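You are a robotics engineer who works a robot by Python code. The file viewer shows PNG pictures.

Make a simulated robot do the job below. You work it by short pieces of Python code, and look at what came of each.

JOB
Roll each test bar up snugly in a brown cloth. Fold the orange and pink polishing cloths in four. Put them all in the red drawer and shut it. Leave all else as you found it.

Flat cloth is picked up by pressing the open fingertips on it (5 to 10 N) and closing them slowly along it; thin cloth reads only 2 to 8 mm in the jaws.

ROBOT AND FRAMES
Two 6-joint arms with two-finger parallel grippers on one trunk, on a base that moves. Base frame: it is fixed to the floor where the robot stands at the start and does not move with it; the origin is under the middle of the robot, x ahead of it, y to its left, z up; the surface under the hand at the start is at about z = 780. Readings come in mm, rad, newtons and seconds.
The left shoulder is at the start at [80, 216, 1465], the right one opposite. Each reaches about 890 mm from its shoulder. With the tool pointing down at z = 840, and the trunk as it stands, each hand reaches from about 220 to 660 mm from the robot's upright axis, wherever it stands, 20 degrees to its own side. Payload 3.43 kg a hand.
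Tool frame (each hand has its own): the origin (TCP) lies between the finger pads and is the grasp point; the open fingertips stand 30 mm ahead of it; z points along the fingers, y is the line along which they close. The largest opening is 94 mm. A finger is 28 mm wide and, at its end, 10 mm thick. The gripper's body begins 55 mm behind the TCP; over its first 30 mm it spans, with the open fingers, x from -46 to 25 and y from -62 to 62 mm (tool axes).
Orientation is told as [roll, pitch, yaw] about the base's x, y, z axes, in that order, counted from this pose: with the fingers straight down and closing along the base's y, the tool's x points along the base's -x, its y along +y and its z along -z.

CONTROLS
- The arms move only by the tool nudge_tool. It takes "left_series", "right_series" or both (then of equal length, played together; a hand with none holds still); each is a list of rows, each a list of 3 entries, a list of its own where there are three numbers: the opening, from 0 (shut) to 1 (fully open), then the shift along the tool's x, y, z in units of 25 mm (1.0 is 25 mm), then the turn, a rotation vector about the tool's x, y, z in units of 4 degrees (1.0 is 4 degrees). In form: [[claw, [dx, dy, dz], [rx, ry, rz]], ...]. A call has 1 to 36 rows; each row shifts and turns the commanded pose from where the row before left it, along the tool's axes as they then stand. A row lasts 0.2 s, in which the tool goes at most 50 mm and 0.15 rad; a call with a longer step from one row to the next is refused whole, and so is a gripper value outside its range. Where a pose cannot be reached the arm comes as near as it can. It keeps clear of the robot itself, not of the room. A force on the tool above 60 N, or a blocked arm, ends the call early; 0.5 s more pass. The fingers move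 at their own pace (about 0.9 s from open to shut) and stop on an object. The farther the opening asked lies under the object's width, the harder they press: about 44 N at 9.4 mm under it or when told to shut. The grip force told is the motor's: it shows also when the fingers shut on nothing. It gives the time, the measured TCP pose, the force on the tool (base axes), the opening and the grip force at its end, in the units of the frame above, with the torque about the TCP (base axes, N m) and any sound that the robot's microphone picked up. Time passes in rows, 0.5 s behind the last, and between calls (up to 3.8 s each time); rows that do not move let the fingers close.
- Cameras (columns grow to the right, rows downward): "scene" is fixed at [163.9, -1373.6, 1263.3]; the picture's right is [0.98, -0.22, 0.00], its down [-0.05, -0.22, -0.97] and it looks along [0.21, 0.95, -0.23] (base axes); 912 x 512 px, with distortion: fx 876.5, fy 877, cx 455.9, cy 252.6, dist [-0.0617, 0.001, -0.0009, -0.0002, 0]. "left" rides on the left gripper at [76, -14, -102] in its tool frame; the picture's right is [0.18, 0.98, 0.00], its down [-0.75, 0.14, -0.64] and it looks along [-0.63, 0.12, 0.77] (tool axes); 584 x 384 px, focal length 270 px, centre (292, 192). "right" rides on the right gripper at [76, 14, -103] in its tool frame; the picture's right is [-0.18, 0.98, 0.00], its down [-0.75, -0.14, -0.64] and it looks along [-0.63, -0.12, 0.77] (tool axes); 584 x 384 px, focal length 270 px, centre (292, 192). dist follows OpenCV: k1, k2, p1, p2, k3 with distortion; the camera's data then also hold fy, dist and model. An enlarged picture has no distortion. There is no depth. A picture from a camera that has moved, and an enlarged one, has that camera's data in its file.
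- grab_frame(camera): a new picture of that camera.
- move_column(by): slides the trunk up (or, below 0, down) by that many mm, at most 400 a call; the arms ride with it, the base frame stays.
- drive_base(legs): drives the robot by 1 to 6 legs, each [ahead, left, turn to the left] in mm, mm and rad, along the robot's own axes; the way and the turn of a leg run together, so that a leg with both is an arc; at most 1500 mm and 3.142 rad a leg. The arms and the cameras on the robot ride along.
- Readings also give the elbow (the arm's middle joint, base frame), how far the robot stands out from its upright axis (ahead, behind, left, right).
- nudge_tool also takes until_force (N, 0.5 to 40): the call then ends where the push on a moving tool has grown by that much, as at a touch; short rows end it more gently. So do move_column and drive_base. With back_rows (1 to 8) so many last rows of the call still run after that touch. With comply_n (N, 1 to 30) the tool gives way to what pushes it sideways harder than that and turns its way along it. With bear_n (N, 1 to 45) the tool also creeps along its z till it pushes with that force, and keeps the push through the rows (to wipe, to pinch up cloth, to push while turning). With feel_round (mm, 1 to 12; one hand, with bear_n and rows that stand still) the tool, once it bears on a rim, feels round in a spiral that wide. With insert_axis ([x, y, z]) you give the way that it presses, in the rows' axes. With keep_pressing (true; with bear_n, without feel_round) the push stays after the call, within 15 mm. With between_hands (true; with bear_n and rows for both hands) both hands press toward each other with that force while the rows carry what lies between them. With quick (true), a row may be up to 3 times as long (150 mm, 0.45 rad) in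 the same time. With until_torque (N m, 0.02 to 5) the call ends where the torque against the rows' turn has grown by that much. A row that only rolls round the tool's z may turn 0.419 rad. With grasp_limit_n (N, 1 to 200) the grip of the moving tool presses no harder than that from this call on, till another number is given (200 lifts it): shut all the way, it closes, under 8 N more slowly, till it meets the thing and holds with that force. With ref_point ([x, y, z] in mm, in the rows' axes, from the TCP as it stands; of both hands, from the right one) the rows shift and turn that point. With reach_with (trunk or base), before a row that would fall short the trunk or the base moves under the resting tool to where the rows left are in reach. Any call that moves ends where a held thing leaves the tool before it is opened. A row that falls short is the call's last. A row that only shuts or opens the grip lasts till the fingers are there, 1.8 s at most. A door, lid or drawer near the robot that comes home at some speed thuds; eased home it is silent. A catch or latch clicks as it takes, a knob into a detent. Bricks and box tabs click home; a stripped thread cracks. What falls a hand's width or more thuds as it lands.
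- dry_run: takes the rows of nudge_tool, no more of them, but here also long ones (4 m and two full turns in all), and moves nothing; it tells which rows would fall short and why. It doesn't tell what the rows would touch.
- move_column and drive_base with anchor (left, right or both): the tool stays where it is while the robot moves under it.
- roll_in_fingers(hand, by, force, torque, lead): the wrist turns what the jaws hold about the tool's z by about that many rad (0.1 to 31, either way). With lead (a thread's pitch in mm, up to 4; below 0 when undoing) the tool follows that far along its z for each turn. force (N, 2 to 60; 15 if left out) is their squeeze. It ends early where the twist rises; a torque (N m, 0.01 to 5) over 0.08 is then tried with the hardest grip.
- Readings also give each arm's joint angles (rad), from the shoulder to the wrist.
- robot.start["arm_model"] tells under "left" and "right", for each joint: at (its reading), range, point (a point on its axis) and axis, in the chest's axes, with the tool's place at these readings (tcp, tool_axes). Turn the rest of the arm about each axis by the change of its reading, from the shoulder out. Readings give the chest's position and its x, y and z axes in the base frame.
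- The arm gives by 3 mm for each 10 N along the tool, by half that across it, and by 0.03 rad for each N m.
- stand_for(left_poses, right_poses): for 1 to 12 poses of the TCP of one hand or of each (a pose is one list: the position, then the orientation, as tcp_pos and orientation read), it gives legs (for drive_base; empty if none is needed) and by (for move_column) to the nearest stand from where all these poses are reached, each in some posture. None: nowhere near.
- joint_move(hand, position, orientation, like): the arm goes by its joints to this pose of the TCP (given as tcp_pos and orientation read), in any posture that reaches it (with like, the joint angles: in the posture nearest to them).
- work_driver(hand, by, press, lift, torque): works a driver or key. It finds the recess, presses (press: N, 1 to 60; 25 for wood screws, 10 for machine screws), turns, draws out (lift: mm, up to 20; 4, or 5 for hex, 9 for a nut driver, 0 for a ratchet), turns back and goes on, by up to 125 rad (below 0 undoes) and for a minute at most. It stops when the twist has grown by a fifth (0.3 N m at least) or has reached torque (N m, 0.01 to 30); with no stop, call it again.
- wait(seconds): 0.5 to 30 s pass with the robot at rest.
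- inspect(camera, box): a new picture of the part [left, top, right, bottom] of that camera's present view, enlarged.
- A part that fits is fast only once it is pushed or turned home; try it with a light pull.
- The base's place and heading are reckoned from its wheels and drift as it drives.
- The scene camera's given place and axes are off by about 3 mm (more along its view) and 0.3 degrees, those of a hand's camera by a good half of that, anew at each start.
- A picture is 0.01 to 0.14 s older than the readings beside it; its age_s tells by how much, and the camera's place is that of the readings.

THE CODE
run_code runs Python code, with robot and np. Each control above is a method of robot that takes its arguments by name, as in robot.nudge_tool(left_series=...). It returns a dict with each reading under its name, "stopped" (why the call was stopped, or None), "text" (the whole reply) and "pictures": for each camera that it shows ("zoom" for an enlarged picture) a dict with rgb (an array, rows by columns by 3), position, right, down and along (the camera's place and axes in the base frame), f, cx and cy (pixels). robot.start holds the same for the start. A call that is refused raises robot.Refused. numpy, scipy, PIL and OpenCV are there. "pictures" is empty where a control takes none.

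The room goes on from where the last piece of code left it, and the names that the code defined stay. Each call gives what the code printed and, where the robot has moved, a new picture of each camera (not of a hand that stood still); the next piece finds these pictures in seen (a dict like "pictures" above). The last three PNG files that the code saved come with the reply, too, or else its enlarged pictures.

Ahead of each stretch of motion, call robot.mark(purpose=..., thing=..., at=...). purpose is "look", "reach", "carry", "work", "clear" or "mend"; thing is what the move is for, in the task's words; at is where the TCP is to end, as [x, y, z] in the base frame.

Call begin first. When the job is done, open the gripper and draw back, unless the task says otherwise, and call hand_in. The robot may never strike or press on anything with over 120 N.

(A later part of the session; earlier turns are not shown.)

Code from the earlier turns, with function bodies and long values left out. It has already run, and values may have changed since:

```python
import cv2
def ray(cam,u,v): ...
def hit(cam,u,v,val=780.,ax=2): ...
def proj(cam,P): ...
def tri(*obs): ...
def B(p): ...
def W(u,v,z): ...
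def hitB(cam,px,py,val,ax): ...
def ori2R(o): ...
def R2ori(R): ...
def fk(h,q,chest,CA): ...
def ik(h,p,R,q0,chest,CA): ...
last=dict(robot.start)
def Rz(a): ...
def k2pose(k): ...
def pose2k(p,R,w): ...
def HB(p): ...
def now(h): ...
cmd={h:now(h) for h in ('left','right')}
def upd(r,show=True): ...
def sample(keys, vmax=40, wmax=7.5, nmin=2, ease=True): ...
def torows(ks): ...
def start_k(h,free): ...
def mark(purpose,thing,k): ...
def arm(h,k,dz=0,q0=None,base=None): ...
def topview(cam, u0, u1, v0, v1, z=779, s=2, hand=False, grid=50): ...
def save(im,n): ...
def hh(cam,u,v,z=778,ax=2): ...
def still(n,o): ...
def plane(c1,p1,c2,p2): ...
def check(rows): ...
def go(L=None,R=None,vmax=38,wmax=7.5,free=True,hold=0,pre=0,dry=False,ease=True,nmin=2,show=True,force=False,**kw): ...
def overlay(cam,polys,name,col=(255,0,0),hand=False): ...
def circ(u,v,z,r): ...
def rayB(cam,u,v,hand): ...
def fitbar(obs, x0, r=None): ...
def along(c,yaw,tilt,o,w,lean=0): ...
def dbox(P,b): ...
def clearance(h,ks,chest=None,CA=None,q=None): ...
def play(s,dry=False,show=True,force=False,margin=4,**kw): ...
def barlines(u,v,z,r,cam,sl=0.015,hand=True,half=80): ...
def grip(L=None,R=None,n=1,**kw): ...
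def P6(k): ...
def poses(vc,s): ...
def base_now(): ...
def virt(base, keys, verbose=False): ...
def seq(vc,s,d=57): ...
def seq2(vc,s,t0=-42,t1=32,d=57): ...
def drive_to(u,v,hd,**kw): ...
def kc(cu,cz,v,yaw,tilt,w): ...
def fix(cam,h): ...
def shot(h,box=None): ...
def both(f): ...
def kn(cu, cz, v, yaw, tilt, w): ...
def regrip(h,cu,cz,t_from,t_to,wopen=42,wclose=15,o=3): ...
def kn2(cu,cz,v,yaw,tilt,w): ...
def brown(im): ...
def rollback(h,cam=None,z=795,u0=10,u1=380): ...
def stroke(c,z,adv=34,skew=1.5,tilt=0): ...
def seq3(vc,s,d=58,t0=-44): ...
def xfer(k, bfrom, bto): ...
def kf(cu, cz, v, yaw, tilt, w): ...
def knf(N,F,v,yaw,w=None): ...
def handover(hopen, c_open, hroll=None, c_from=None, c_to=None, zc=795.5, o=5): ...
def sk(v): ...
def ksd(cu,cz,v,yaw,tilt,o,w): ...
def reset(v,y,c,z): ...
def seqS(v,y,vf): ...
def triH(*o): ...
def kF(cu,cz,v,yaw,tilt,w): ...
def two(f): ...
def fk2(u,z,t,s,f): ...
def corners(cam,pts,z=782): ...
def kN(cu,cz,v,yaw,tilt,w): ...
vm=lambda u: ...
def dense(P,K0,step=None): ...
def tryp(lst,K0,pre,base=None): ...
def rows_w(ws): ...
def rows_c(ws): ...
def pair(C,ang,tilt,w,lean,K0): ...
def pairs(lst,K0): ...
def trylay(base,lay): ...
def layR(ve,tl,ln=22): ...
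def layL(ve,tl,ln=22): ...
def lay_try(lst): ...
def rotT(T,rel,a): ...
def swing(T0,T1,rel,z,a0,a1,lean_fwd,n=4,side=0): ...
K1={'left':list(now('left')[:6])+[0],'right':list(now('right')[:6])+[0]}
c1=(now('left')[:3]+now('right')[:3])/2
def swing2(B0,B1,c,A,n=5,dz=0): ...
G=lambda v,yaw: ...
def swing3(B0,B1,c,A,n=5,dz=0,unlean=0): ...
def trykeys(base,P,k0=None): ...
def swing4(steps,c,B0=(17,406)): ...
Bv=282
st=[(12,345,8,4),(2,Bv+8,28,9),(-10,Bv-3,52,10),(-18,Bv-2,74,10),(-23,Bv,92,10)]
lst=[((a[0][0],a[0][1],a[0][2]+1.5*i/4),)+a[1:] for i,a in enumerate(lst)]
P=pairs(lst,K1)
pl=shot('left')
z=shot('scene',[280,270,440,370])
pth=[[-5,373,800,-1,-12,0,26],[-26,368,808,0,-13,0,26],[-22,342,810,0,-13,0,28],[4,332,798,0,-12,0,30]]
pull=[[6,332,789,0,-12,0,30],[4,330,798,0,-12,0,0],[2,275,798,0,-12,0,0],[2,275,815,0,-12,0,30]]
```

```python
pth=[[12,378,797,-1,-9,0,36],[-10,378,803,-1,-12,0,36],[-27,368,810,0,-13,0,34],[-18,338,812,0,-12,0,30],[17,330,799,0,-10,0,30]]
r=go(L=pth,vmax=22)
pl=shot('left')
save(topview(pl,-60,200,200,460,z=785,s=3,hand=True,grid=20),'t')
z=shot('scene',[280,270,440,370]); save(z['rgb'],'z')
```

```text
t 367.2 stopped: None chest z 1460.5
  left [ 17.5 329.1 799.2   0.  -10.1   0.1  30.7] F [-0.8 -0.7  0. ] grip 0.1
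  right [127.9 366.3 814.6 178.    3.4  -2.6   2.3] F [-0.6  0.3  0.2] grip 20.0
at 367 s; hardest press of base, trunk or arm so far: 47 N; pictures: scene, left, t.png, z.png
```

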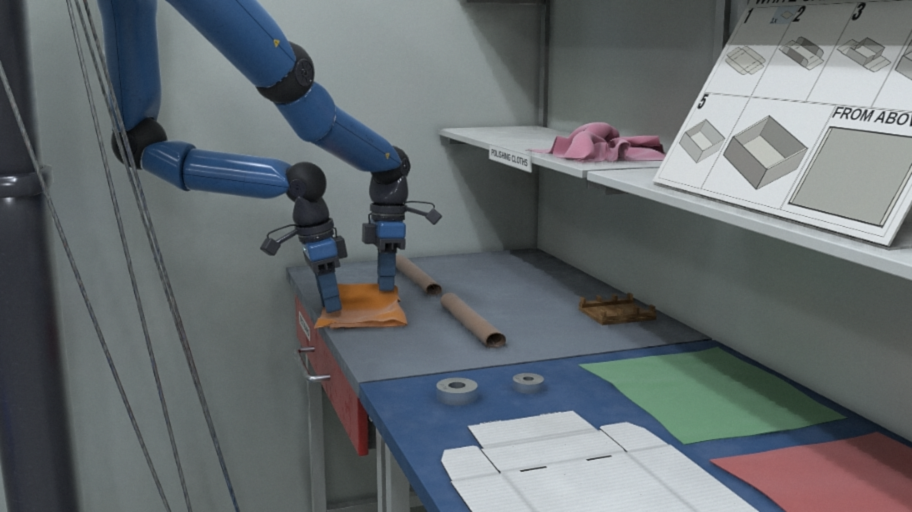

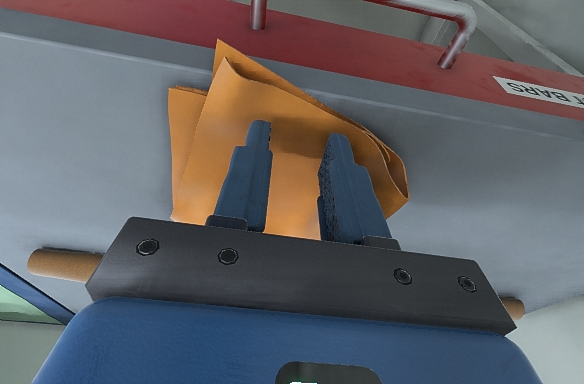

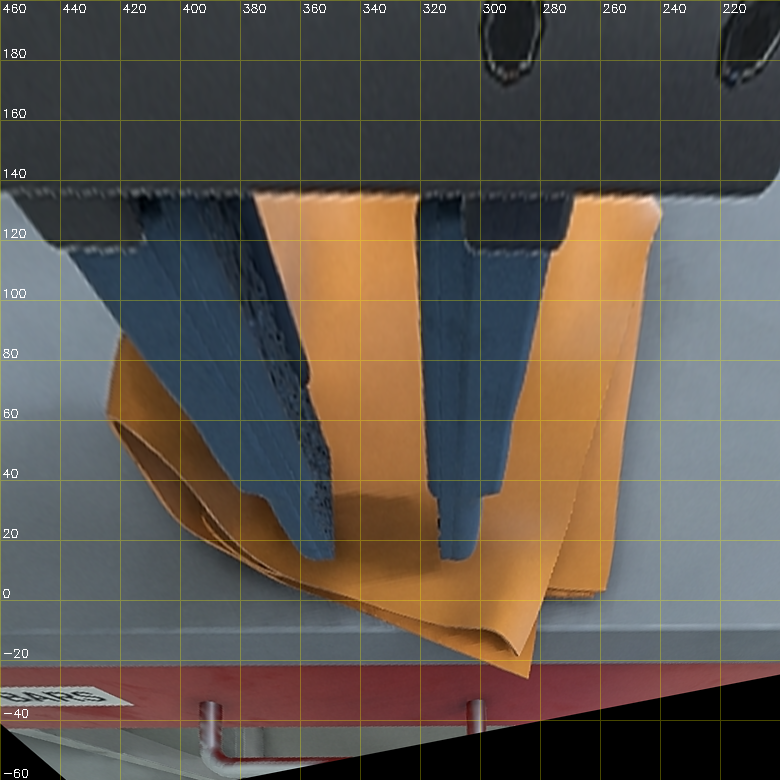

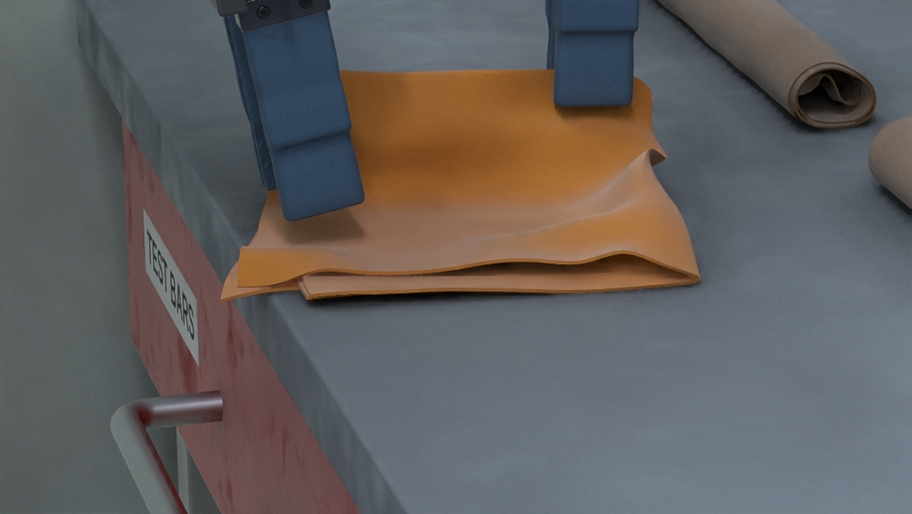

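```python
r=go(L=[[18,329,787.5,0,-10,0,30]],vmax=7,ease=False)
r=grip(L=0)
zl=shot('left',[150,10,430,200]); save(cv2.resize(zl['rgb'],None,fx=1.5,fy=1.5),'zl')
z=shot('scene',[290,280,410,350]); save(z['rgb'],'z')
```

```text
t 368.0 stopped: None chest z 1460.5
  left [ 17.6 329.2 788.    0.  -10.   -0.4  30.7] F [-1.4  1.   1.4] grip 0.0
  right [127.8 366.4 814.8 178.    3.4  -2.6   2.3] F [-0.6  0.3  0.2] grip 20.2
t 373.1 stopped: None chest z 1460.5
  left [ 17.7 329.5 787.8   0.1  -9.9  -0.5   0. ] F [-0.8  1.1  0.4] grip 11.2
  right [127.7 366.4 814.9 178.    3.4  -2.6   2.3] F [-0.7  0.2  0.2] grip 20.1
  > left_mean force: [-0.98, 0.96, 0.61]
  > right_mean force: [-0.62, 0.16, 0.22]
at 373 s; hardest press of base, trunk or arm so far: 47 N; pictures: scene, left, zl.png, z.png
```

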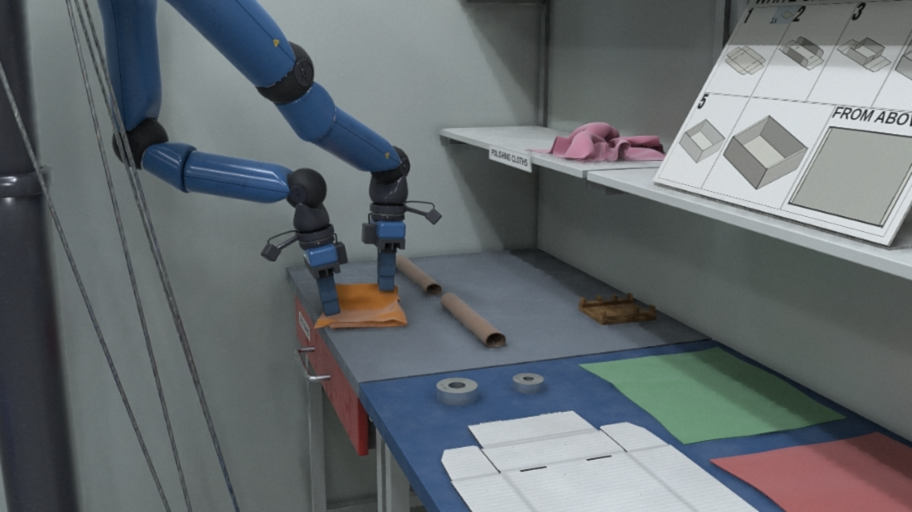

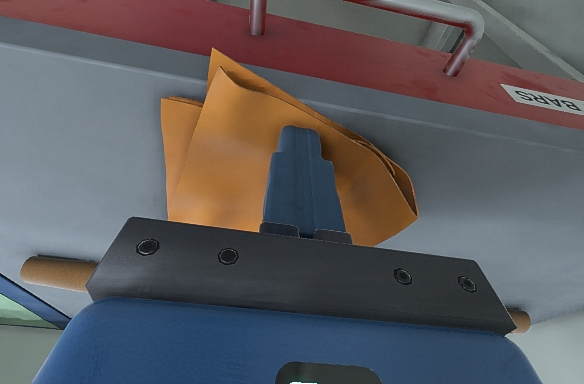

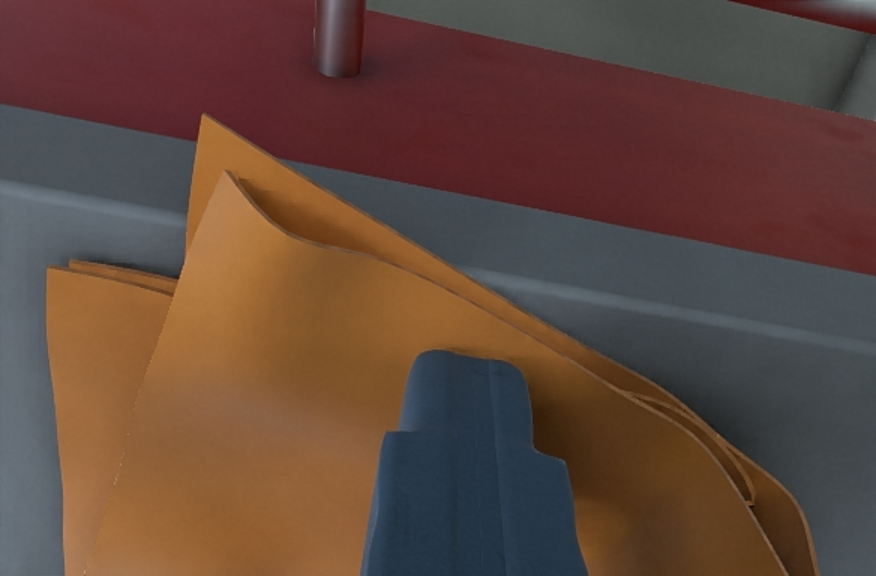

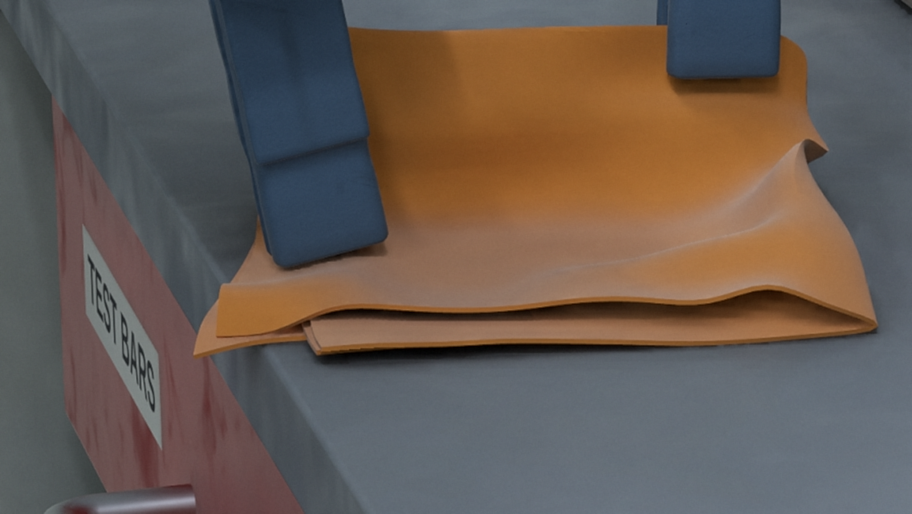

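```python
r=go(L=[[17.7,329.3,787.5,0,-10,0,0],[17.7,311,787.5,0,-10,0,0]],vmax=[1,4],pre=2,bear_n=3)
pl=shot('left')
save(topview(pl,-60,200,200,460,z=785,s=3,hand=True,grid=20),'t')
```

```text
t 375.3 stopped: None chest z 1460.5
  left [ 18.1 310.2 786.3   0.1 -10.1   0.    0. ] F [-0.8  2.3  1.9] grip 11.0
  right [127.4 366.3 814.9 178.    3.4  -2.6   2.3] F [-0.8  0.1  0.1] grip 20.3
at 375 s; hardest press of base, trunk or arm so far: 47 N; pictures: scene, left, t.png
```

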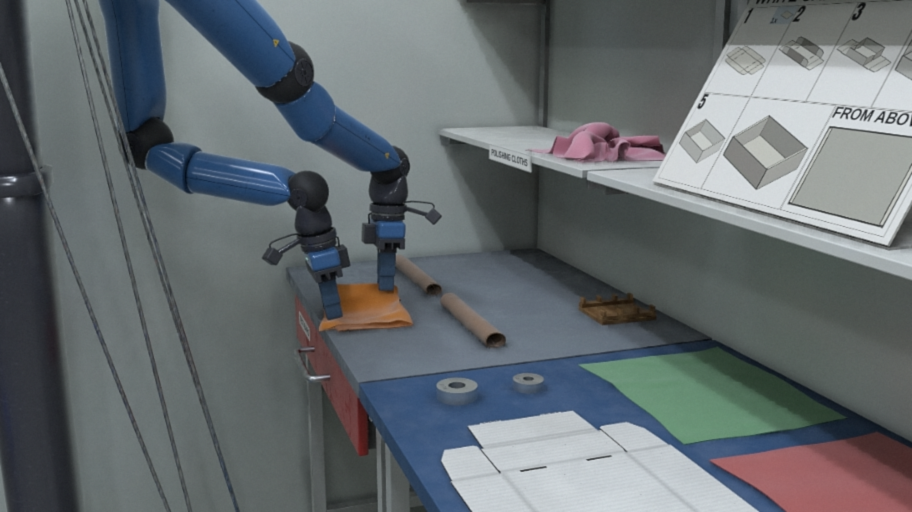

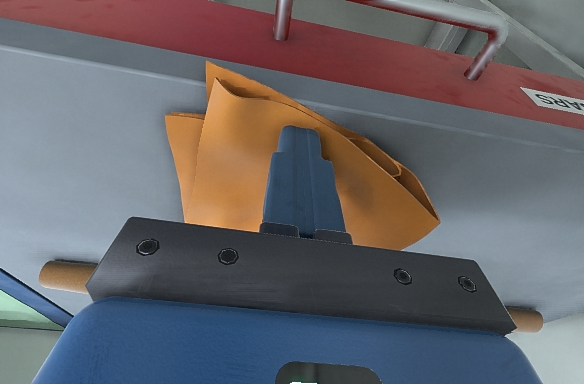

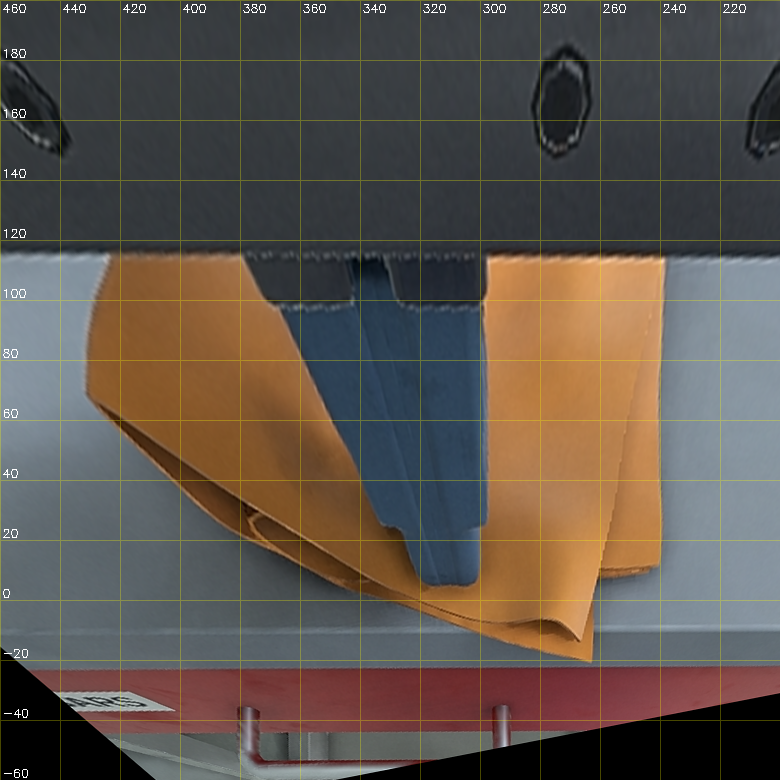

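```python
r=go(L=[[20,313,792,0,-10,0,0],[23,321,793,0,-9,0,32]],vmax=5,ease=False,hold=2,show=False)
r=go(L=[[24,321,785.5,0,-8,0,32]],vmax=5,ease=False,hold=1)
r=upd(robot.nudge_tool(left_series=rows_w([0]),bear_n=6))
cmd['left'][:6]=now('left')[:6]; cmd['left'][6]=0
zl=shot('left',[150,10,430,200]); save(cv2.resize(zl['rgb'],None,fx=1.5,fy=1.5),'zl')
z=shot('scene',[290,280,410,350]); save(z['rgb'],'z')
```

```text
t 377.5 stopped: None chest z 1460.5
  left [ 23.8 321.3 786.4   0.4  -8.    0.2  32. ] F [-1.6  0.7  4.1] grip 0.9
  right [127.4 366.3 815.  178.    3.4  -2.6   2.3] F [-0.7  0.1  0.2] grip 19.8
t 379.3 stopped: None chest z 1460.5
  left [ 24.8 320.7 785.9   0.4  -7.9  -0.1   0. ] F [-1.9 -0.3  5.3] grip 34.4
  right [127.1 366.1 815.  178.    3.3  -2.6   2.3] F [-0.5  0.3  0.3] grip 19.7
at 379 s; hardest press of base, trunk or arm so far: 47 N; pictures: scene, left, zl.png, z.png
```

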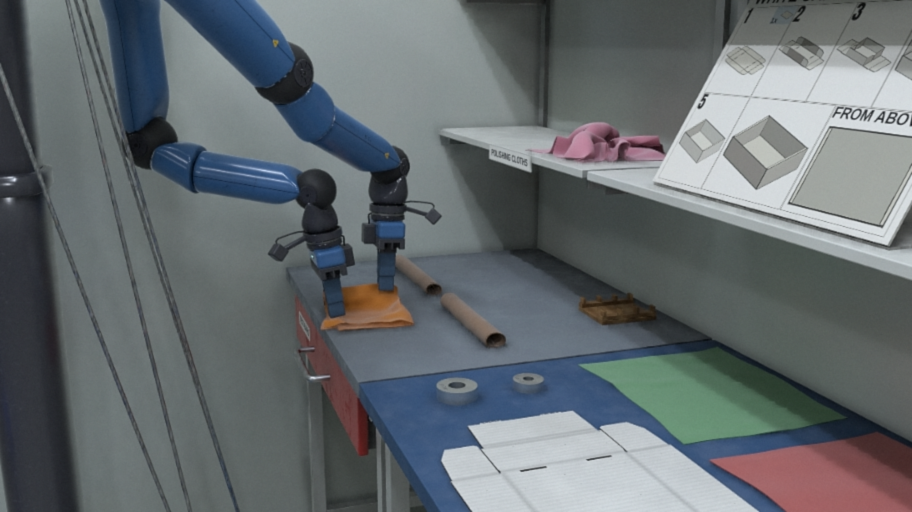

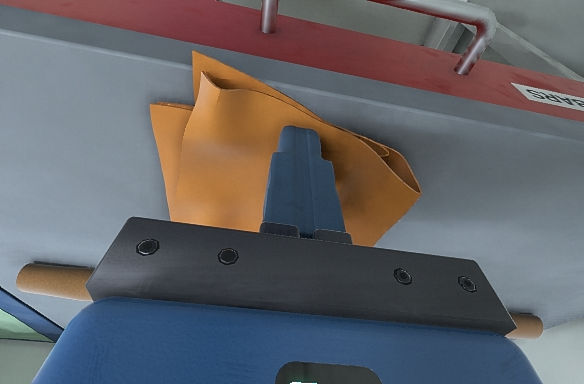

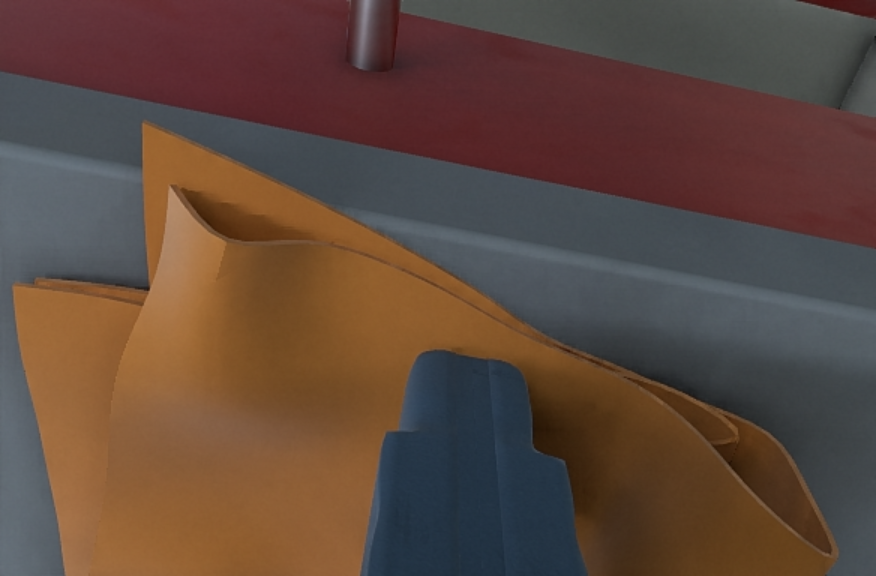

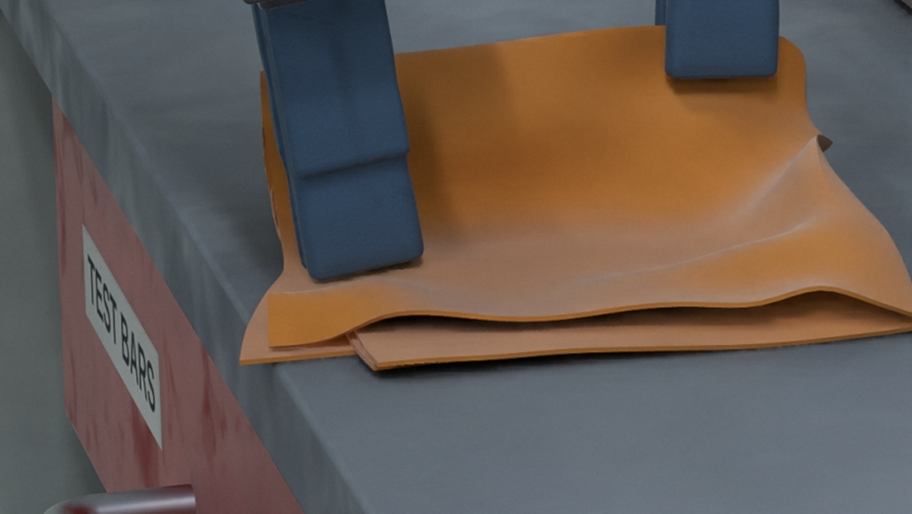

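```python
pl=shot('left'); zs=shot('scene',[290,280,410,350])
print('B',hh(pl,192,50,781),'A tip',hh(pl,201.5,70,784),'inner',hh(pl,150,103,785))
print('crest',triH((zl,226/1.5,239/1.5),(zs,269,294)))
save(topview(pl,-60,120,200,400,z=785,s=4,hand=True,grid=20),'t')
```

```text
B [-14.8 266.4 781. ] A tip [ -8.1 270.9 784. ] inner [ 13.3 244.9 785. ]
crest (array([ -2.1, 280.2, 790. ]), [1.7, 1.7])
at 379 s; hardest press of base, trunk or arm so far: 47 N; pictures: t.png
```

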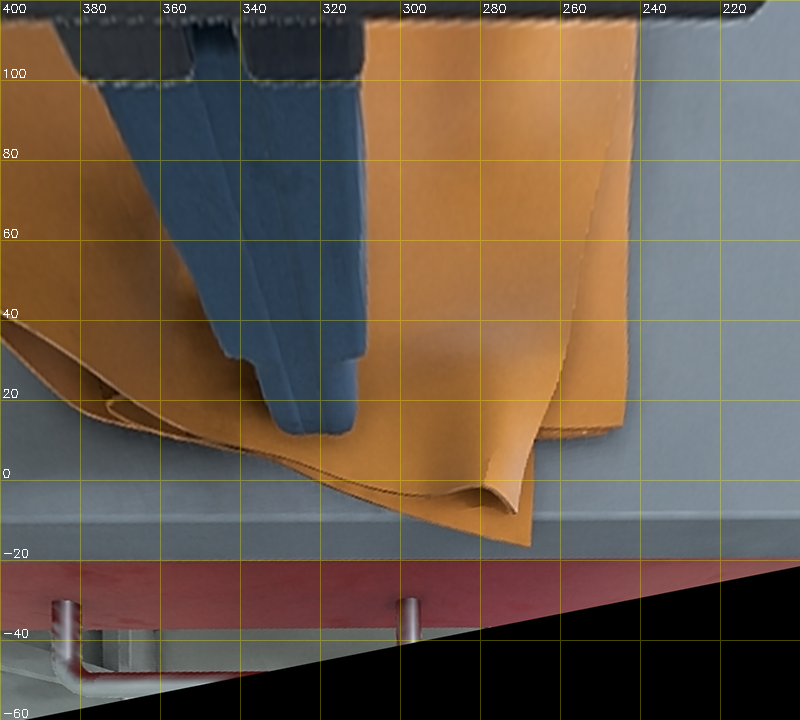

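```python
ks=[[22,318,797,0,-7,0,10],[8,296,806,0,-3,0,36],[-2,284,798,0,0,0,36],[-2,284,783.3,0,0,0,36]]
r=go(L=ks,vmax=[9,14,12,7],show=True)
zl=shot('left',[200,60,400,190]); save(cv2.resize(zl['rgb'],None,fx=1.5,fy=1.5),'zl0')
r=grip(L=14)
zl=shot('left',[200,60,400,190]); save(cv2.resize(zl['rgb'],None,fx=1.5,fy=1.5),'zl')
z=shot('scene',[290,280,410,350]); save(z['rgb'],'z')
```

```text
t 381.4 stopped: None chest z 1460.6
  left [ -2.4 284.4 784.1  -0.1   0.1   0.2  35.9] F [-0.7  0.2  5.7] grip 0.1
  right [126.7 366.3 815.  178.    3.3  -2.6   2.3] F [-1.  -0.9  0.1] grip 19.9
t 383.1 stopped: None chest z 1460.5
  left [ -2.2 283.7 783.8   0.   -0.1   0.4  14.2] F [-0.   1.5  7.7] grip 1.1
  right [127.  366.3 814.8 178.    3.4  -2.6   2.3] F [-1.2 -1.   0. ] grip 20.2
  > left_mean force: [-0.4, 0.91, 7.17]
  > right_mean force: [-0.95, -1.08, 0.04]
at 383 s; hardest press of base, trunk or arm so far: 47 N; pictures: scene, left, zl0.png, zl.png, z.png
```

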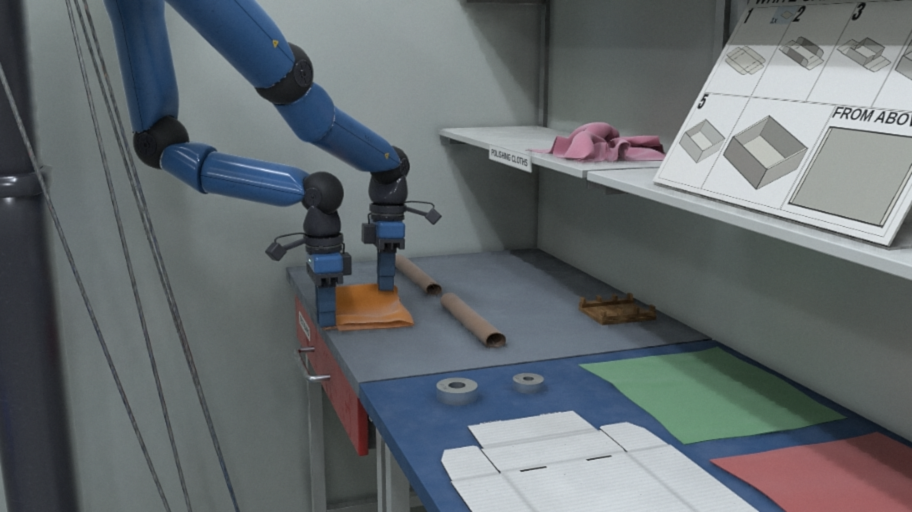

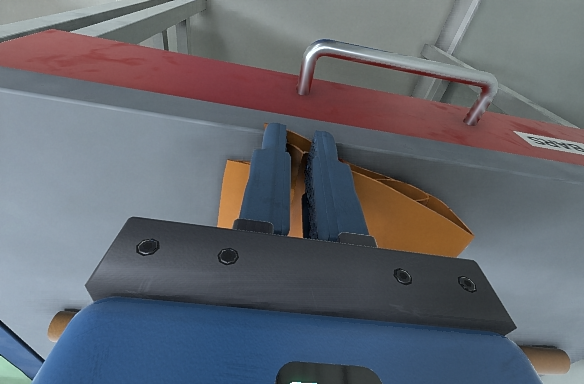

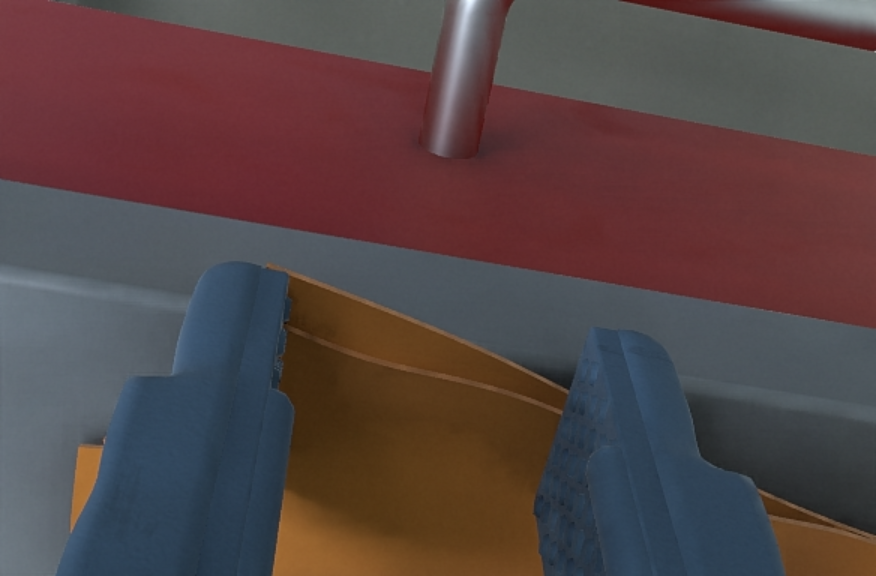

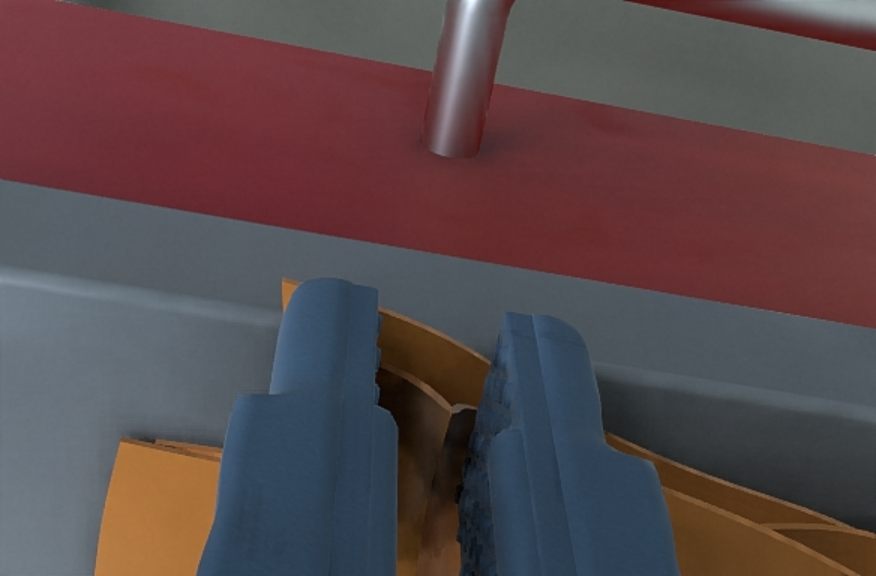

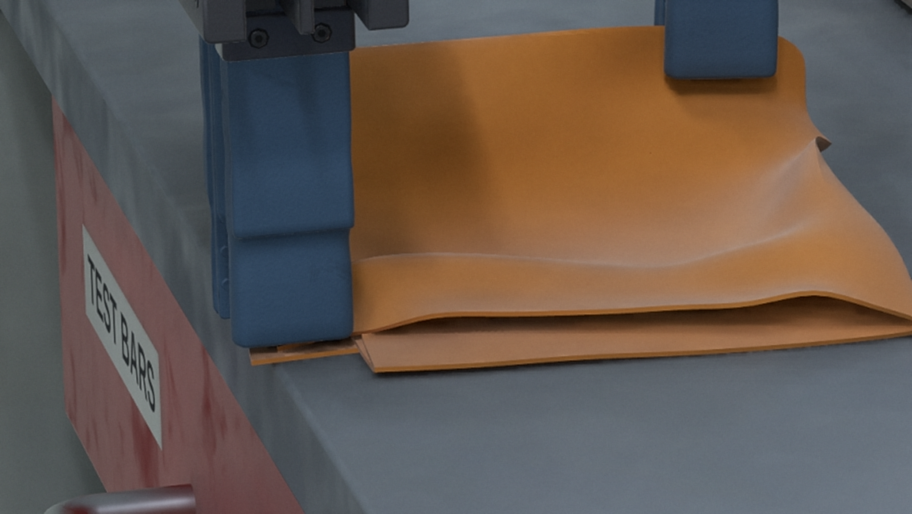

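```python
r=grip(L=0)
if 1.5<now('left')[6]<4.5:
    r=go(L=[[-3,281,796,0,0,0,0],[-12,255,802,0,0,0,0],[-22,226,800,0,0,0,0]],vmax=12)
pl=shot('left')
save(topview(pl,-60,120,160,400,z=783,s=4,hand=True,grid=20),'t')
z=shot('scene',[290,280,410,350]); save(z['rgb'],'z')
```

```text
t 384.5 stopped: None chest z 1460.5
  left [ -2.1 284.7 783.6   0.1  -0.4   0.3   2.5] F [0.5 2.3 5.8] grip 21.1
  right [127.  366.3 814.8 178.    3.4  -2.6   2.3] F [-1.3 -0.9  0.1] grip 19.8
  > left_mean force: [0.36, 1.67, 6.34]
  > right_mean force: [-1.05, -1.1, 0.05]
t 386.4 stopped: None chest z 1460.5
  left [-18.6 229.9 799.    0.1  -0.1   0.7   2.6] F [12.1 16.   1.1] grip 21.3
  right [119.8 358.7 810.9 178.4   4.7  -4.    2.3] F [-12.7 -13.   -0.7] grip 20.6
at 387 s; hardest press of base, trunk or arm so far: 47 N; pictures: scene, right, left, t.png, z.png
```

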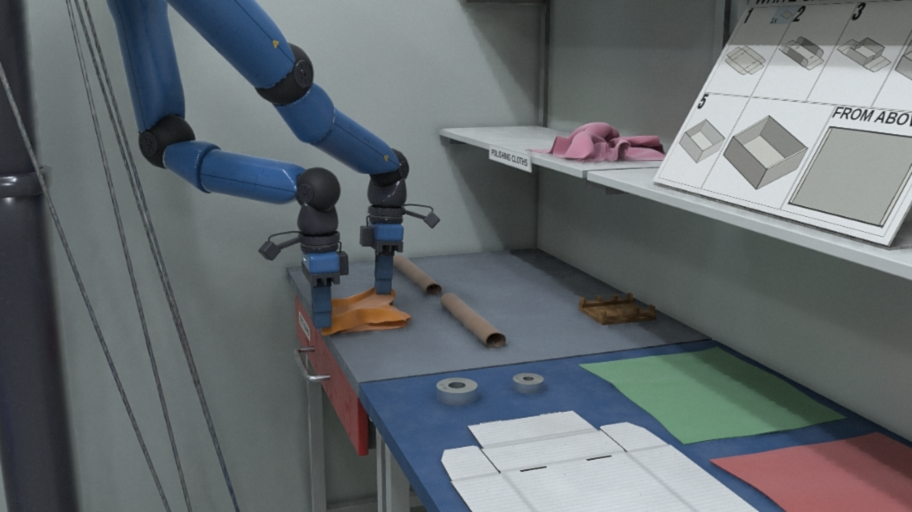

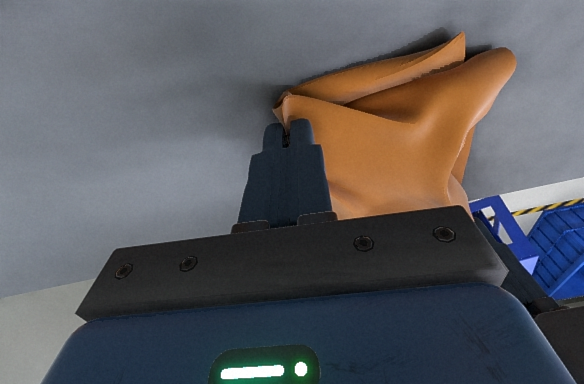

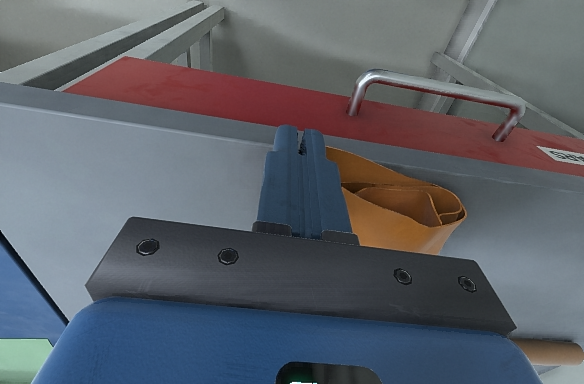

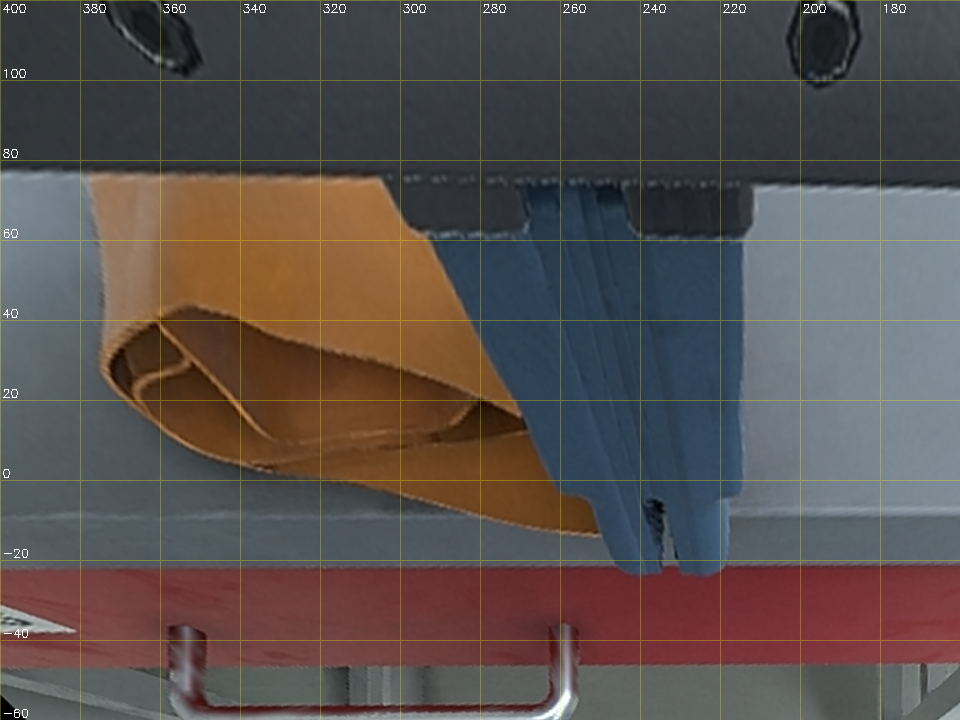

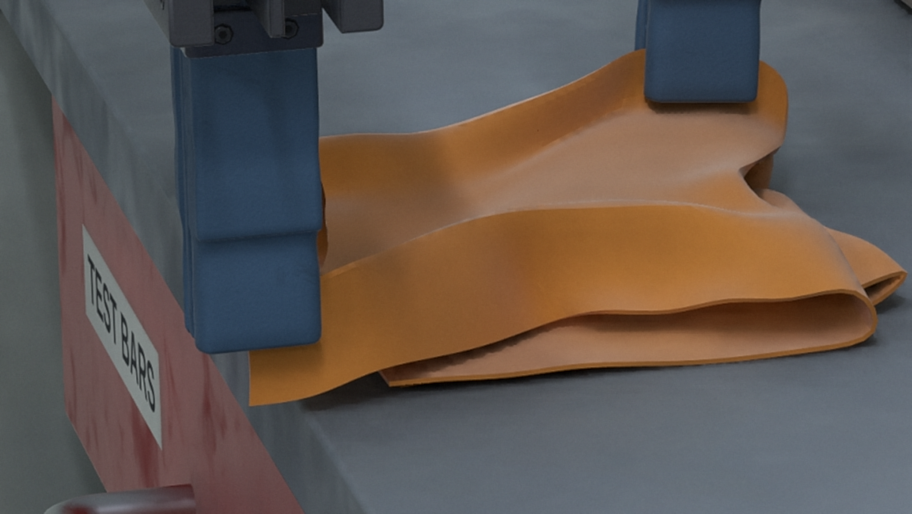

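```python
r=grip(R=30)
pl=shot('left')
save(topview(pl,-60,120,160,400,z=783,s=4,hand=True,grid=20),'t')
z=shot('scene',[290,280,410,350]); save(z['rgb'],'z')
```

```text
t 388.6 stopped: None chest z 1460.5
  left [-22.9 225.8 798.2  -0.4   0.8  -0.3   2.5] F [ 1.7  2.6 -0.3] grip 20.5
  right [111.5 351.4 807.  178.9   5.9  -5.5  30.3] F [-2.9 -0.4 -0.4] grip 0.1
  > left_mean force: [3.44, 6.24, -0.54]
  > right_mean force: [-3.49, -2.82, -0.65]
  > right hand out of reach, approached as far as the arm can: row 1 (row 1: the arm is stretched; short by 0.0 mm and 0.07 rad)
at 389 s; hardest press of base, trunk or arm so far: 47 N; pictures: scene, right, left, t.png, z.png
```

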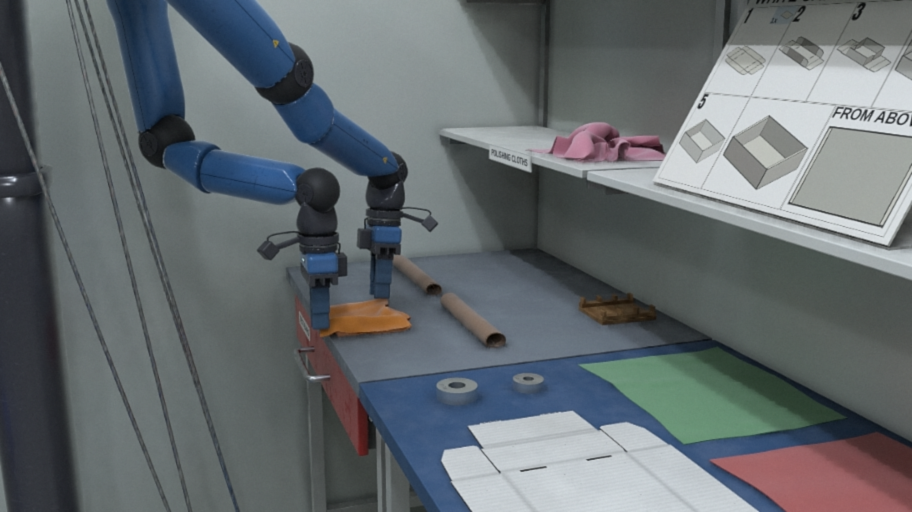

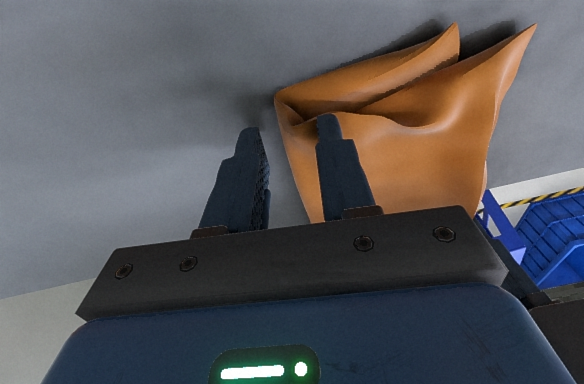

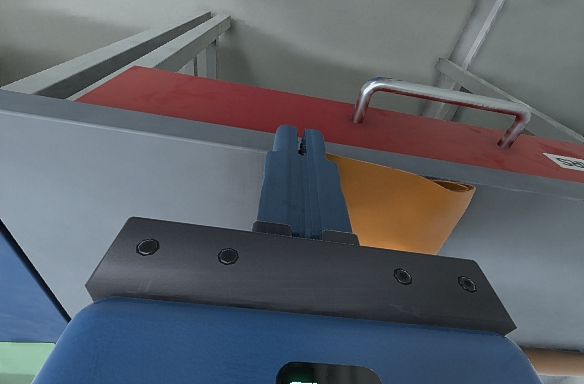

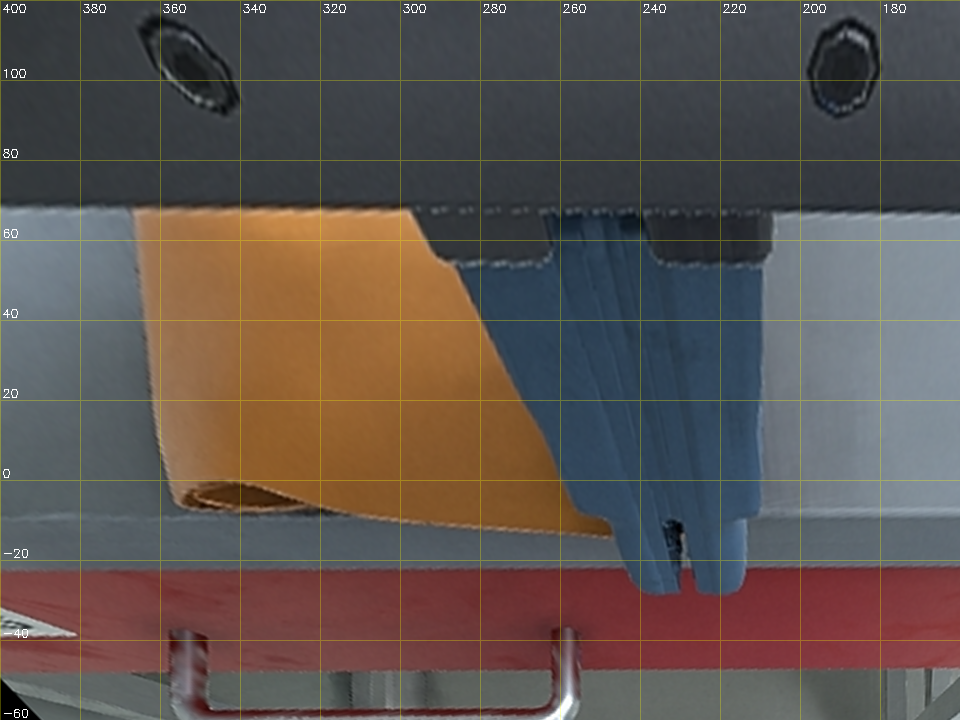

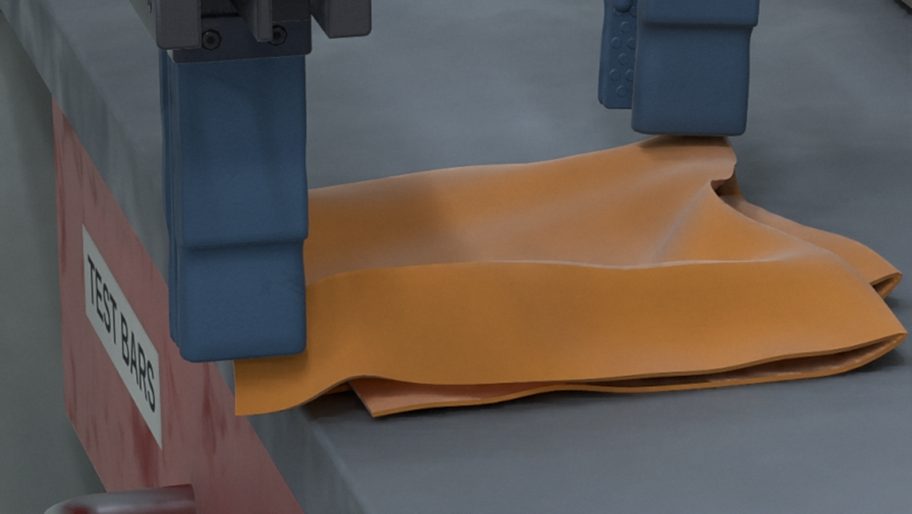

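```python
r=go(L=[[-33,224,791,0,0,0,0]],R=[[113,350,828,178,4,-4,30]],vmax=8)
r=grip(L=34)
pl=shot('left')
z=shot('scene',[290,280,410,350]); save(z['rgb'],'z')
outL=[[-33,226,822,-3,-3,0,34],[-45,262,850,-30,-12,0,34],[-20,320,865,-65,-22,0,34]]
outR=[[115,345,862,177,2,-2,30],[125,290,885,165,0,0,30],[110,170,890,135,-6,0,34]]
s=go(L=outL,R=outR,dry=True)
```

```text
DRY: right hand would fall short: row 1 (row 1: the arm is stretched; short by 20.0 mm and 0.0 rad; another posture of the arm reaches the last pose; with reach_with the robot looks for a place from which the rows are in reach)
Traceback (most recent call last):
  File "code155", line 1, in <module>
    r=go(L=[[-33,224,791,0,0,0,0]],R=[[113,350,828,178,4,-4,30]],vmax=8)
  File "code14", line 13, in go
    return play(s,dry,show,force,**kw)
  File "code19", line 32, in play
    if not check(part) and not force: raise RuntimeError('dry run failed at chunk %d'%i)
                                      ^^^^^^^^^^^^^^^^^^^^^^^^^^^^^^^^^^^^^^^^^^^^^^^^^^
RuntimeError: dry run failed at chunk 0
at 389 s; hardest press of base, trunk or arm so far: 47 N; pictures: scene
```

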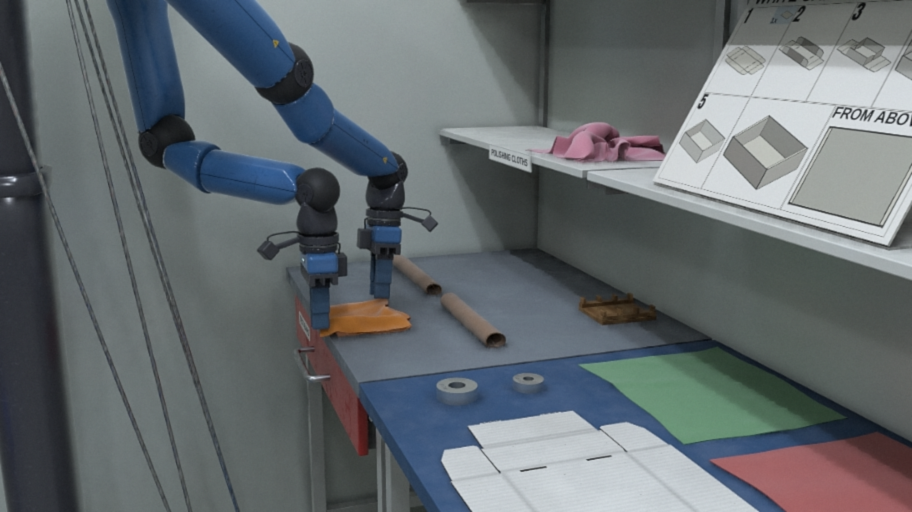

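```python
print(now('right'),last['right_joint angles'],last['right_elbow'],last['left_elbow'])
for kR in ([111,350,830,178,1,0,30],[105,345,835,176,0,0,30],[113,340,840,175,2,0,30]):
    print(kR,virt(base_now(),{'left':[[-28,225,795,0,0,0,0],[-33,224,791,0,0,0,0]],'right':[(now('right')+np.array(kR))/2,kR]},True)[:300])
```

```text
[111.5 351.4 807.  178.9   5.9  -5.5  30.3] [-0.661, 0.764, 0.0, 0.307, -0.012, -1.211, -2.452] [200.0, 50.0, 1225.0] [-1.0, 256.0, 1100.0]
[111, 350, 830, 178, 1, 0, 30] every row is in reach
[105, 345, 835, 176, 0, 0, 30] every row is in reach
[113, 340, 840, 175, 2, 0, 30] every row is in reach
at 389 s; hardest press of base, trunk or arm so far: 47 N; pictures: scene
```

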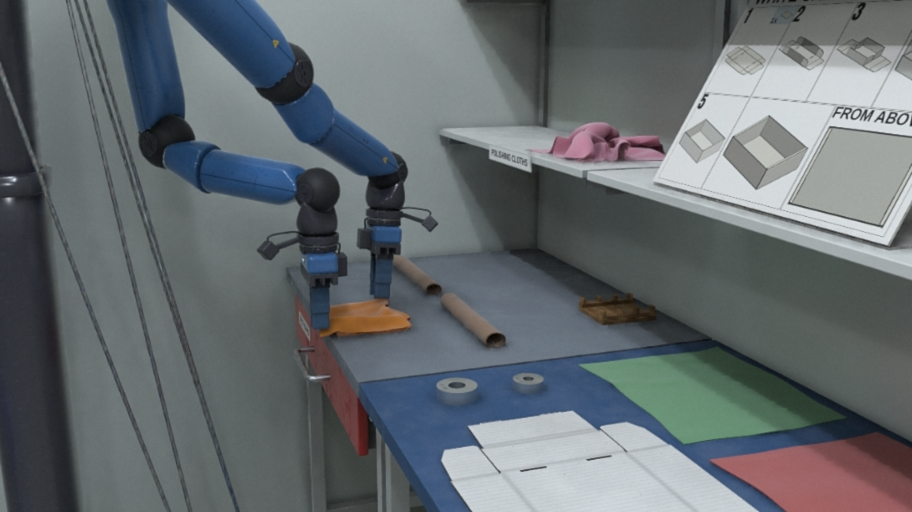

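```python
r=go(L=[[-33,224,791,0,0,0,0]],R=[[111,350,830,178,1,0,30]],vmax=12,ease=False)
r=grip(L=34)
pl=shot('left')
z=shot('scene',[290,280,410,350]); save(z['rgb'],'z')
for outL,outR in (([[-36,228,815,-3,-4,0,34],[-45,290,830,-30,-14,0,34],[-30,370,850,-65,-22,0,34]],[[113,350,838,178,1,0,30],[122,320,860,168,0,0,30],[110,190,880,140,-4,0,34]]),):
    s=go(L=outL,R=outR,dry=True)
```

```text
t 389.6 stopped: None chest z 1460.5
  left [-33.5 223.7 791.3   0.1  -0.4   0.    2.5] F [ 1.3  0.7 -0.5] grip 20.7
  right [124.8 363.2 838.1 177.8   1.2  -0.1  30.3] F [ 0.1  0.6 -1.5] grip 0.1
t 390.7 stopped: None chest z 1460.5
  left [-32.7 224.  791.2   0.1  -0.2   0.   34.5] F [ 0.2 -0.  -0.9] grip 0.1
  right [124.7 363.2 837.9 177.8   1.2   0.3  30.3] F [ 0.1  1.  -0.7] grip 0.0
  > left_mean force: [0.11, 0.17, -0.78]
  > right_mean force: [0.13, 0.64, -0.66]
left clearance [(115.2, ('body', 'bench'), 0), (129.7, ('wrist', 'bench'), 0), (153.9, ('upperarm', 'wallL'), 8)] ikerr 0.0 q_end [-0.55, -0.42, 0.0, 1.96, -0.21, -1.21, -0.54]
right clearance [(141.8, ('cam', 'label'), 4), (142.4, ('body', 'bench'), 0), (145.4, ('cam', 'shelf'), 4)] ikerr 0.0 q_end [-0.37, 0.15, 0.0, 1.56, -0.03, -1.64, -2.08]
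DRY: left hand would fall short: row 1, 2 (row 1: the arm would meet the other arm; short by 11.0 mm and 0.035 rad; another posture of the arm reaches the last pose; with reach_with the robot looks for a place from which the rows are in reach)
right hand would fall short: row 1 (row 1: the arm would meet the other arm; short by 12.0 mm and 0.0 rad; another posture of the arm reaches the last pose; with reach_with the robot looks for a place from which the rows are in reach)
rows 11 NOT OK
at 391 s; hardest press of base, trunk or arm so far: 47 N; pictures: scene, right, left, z.png
```

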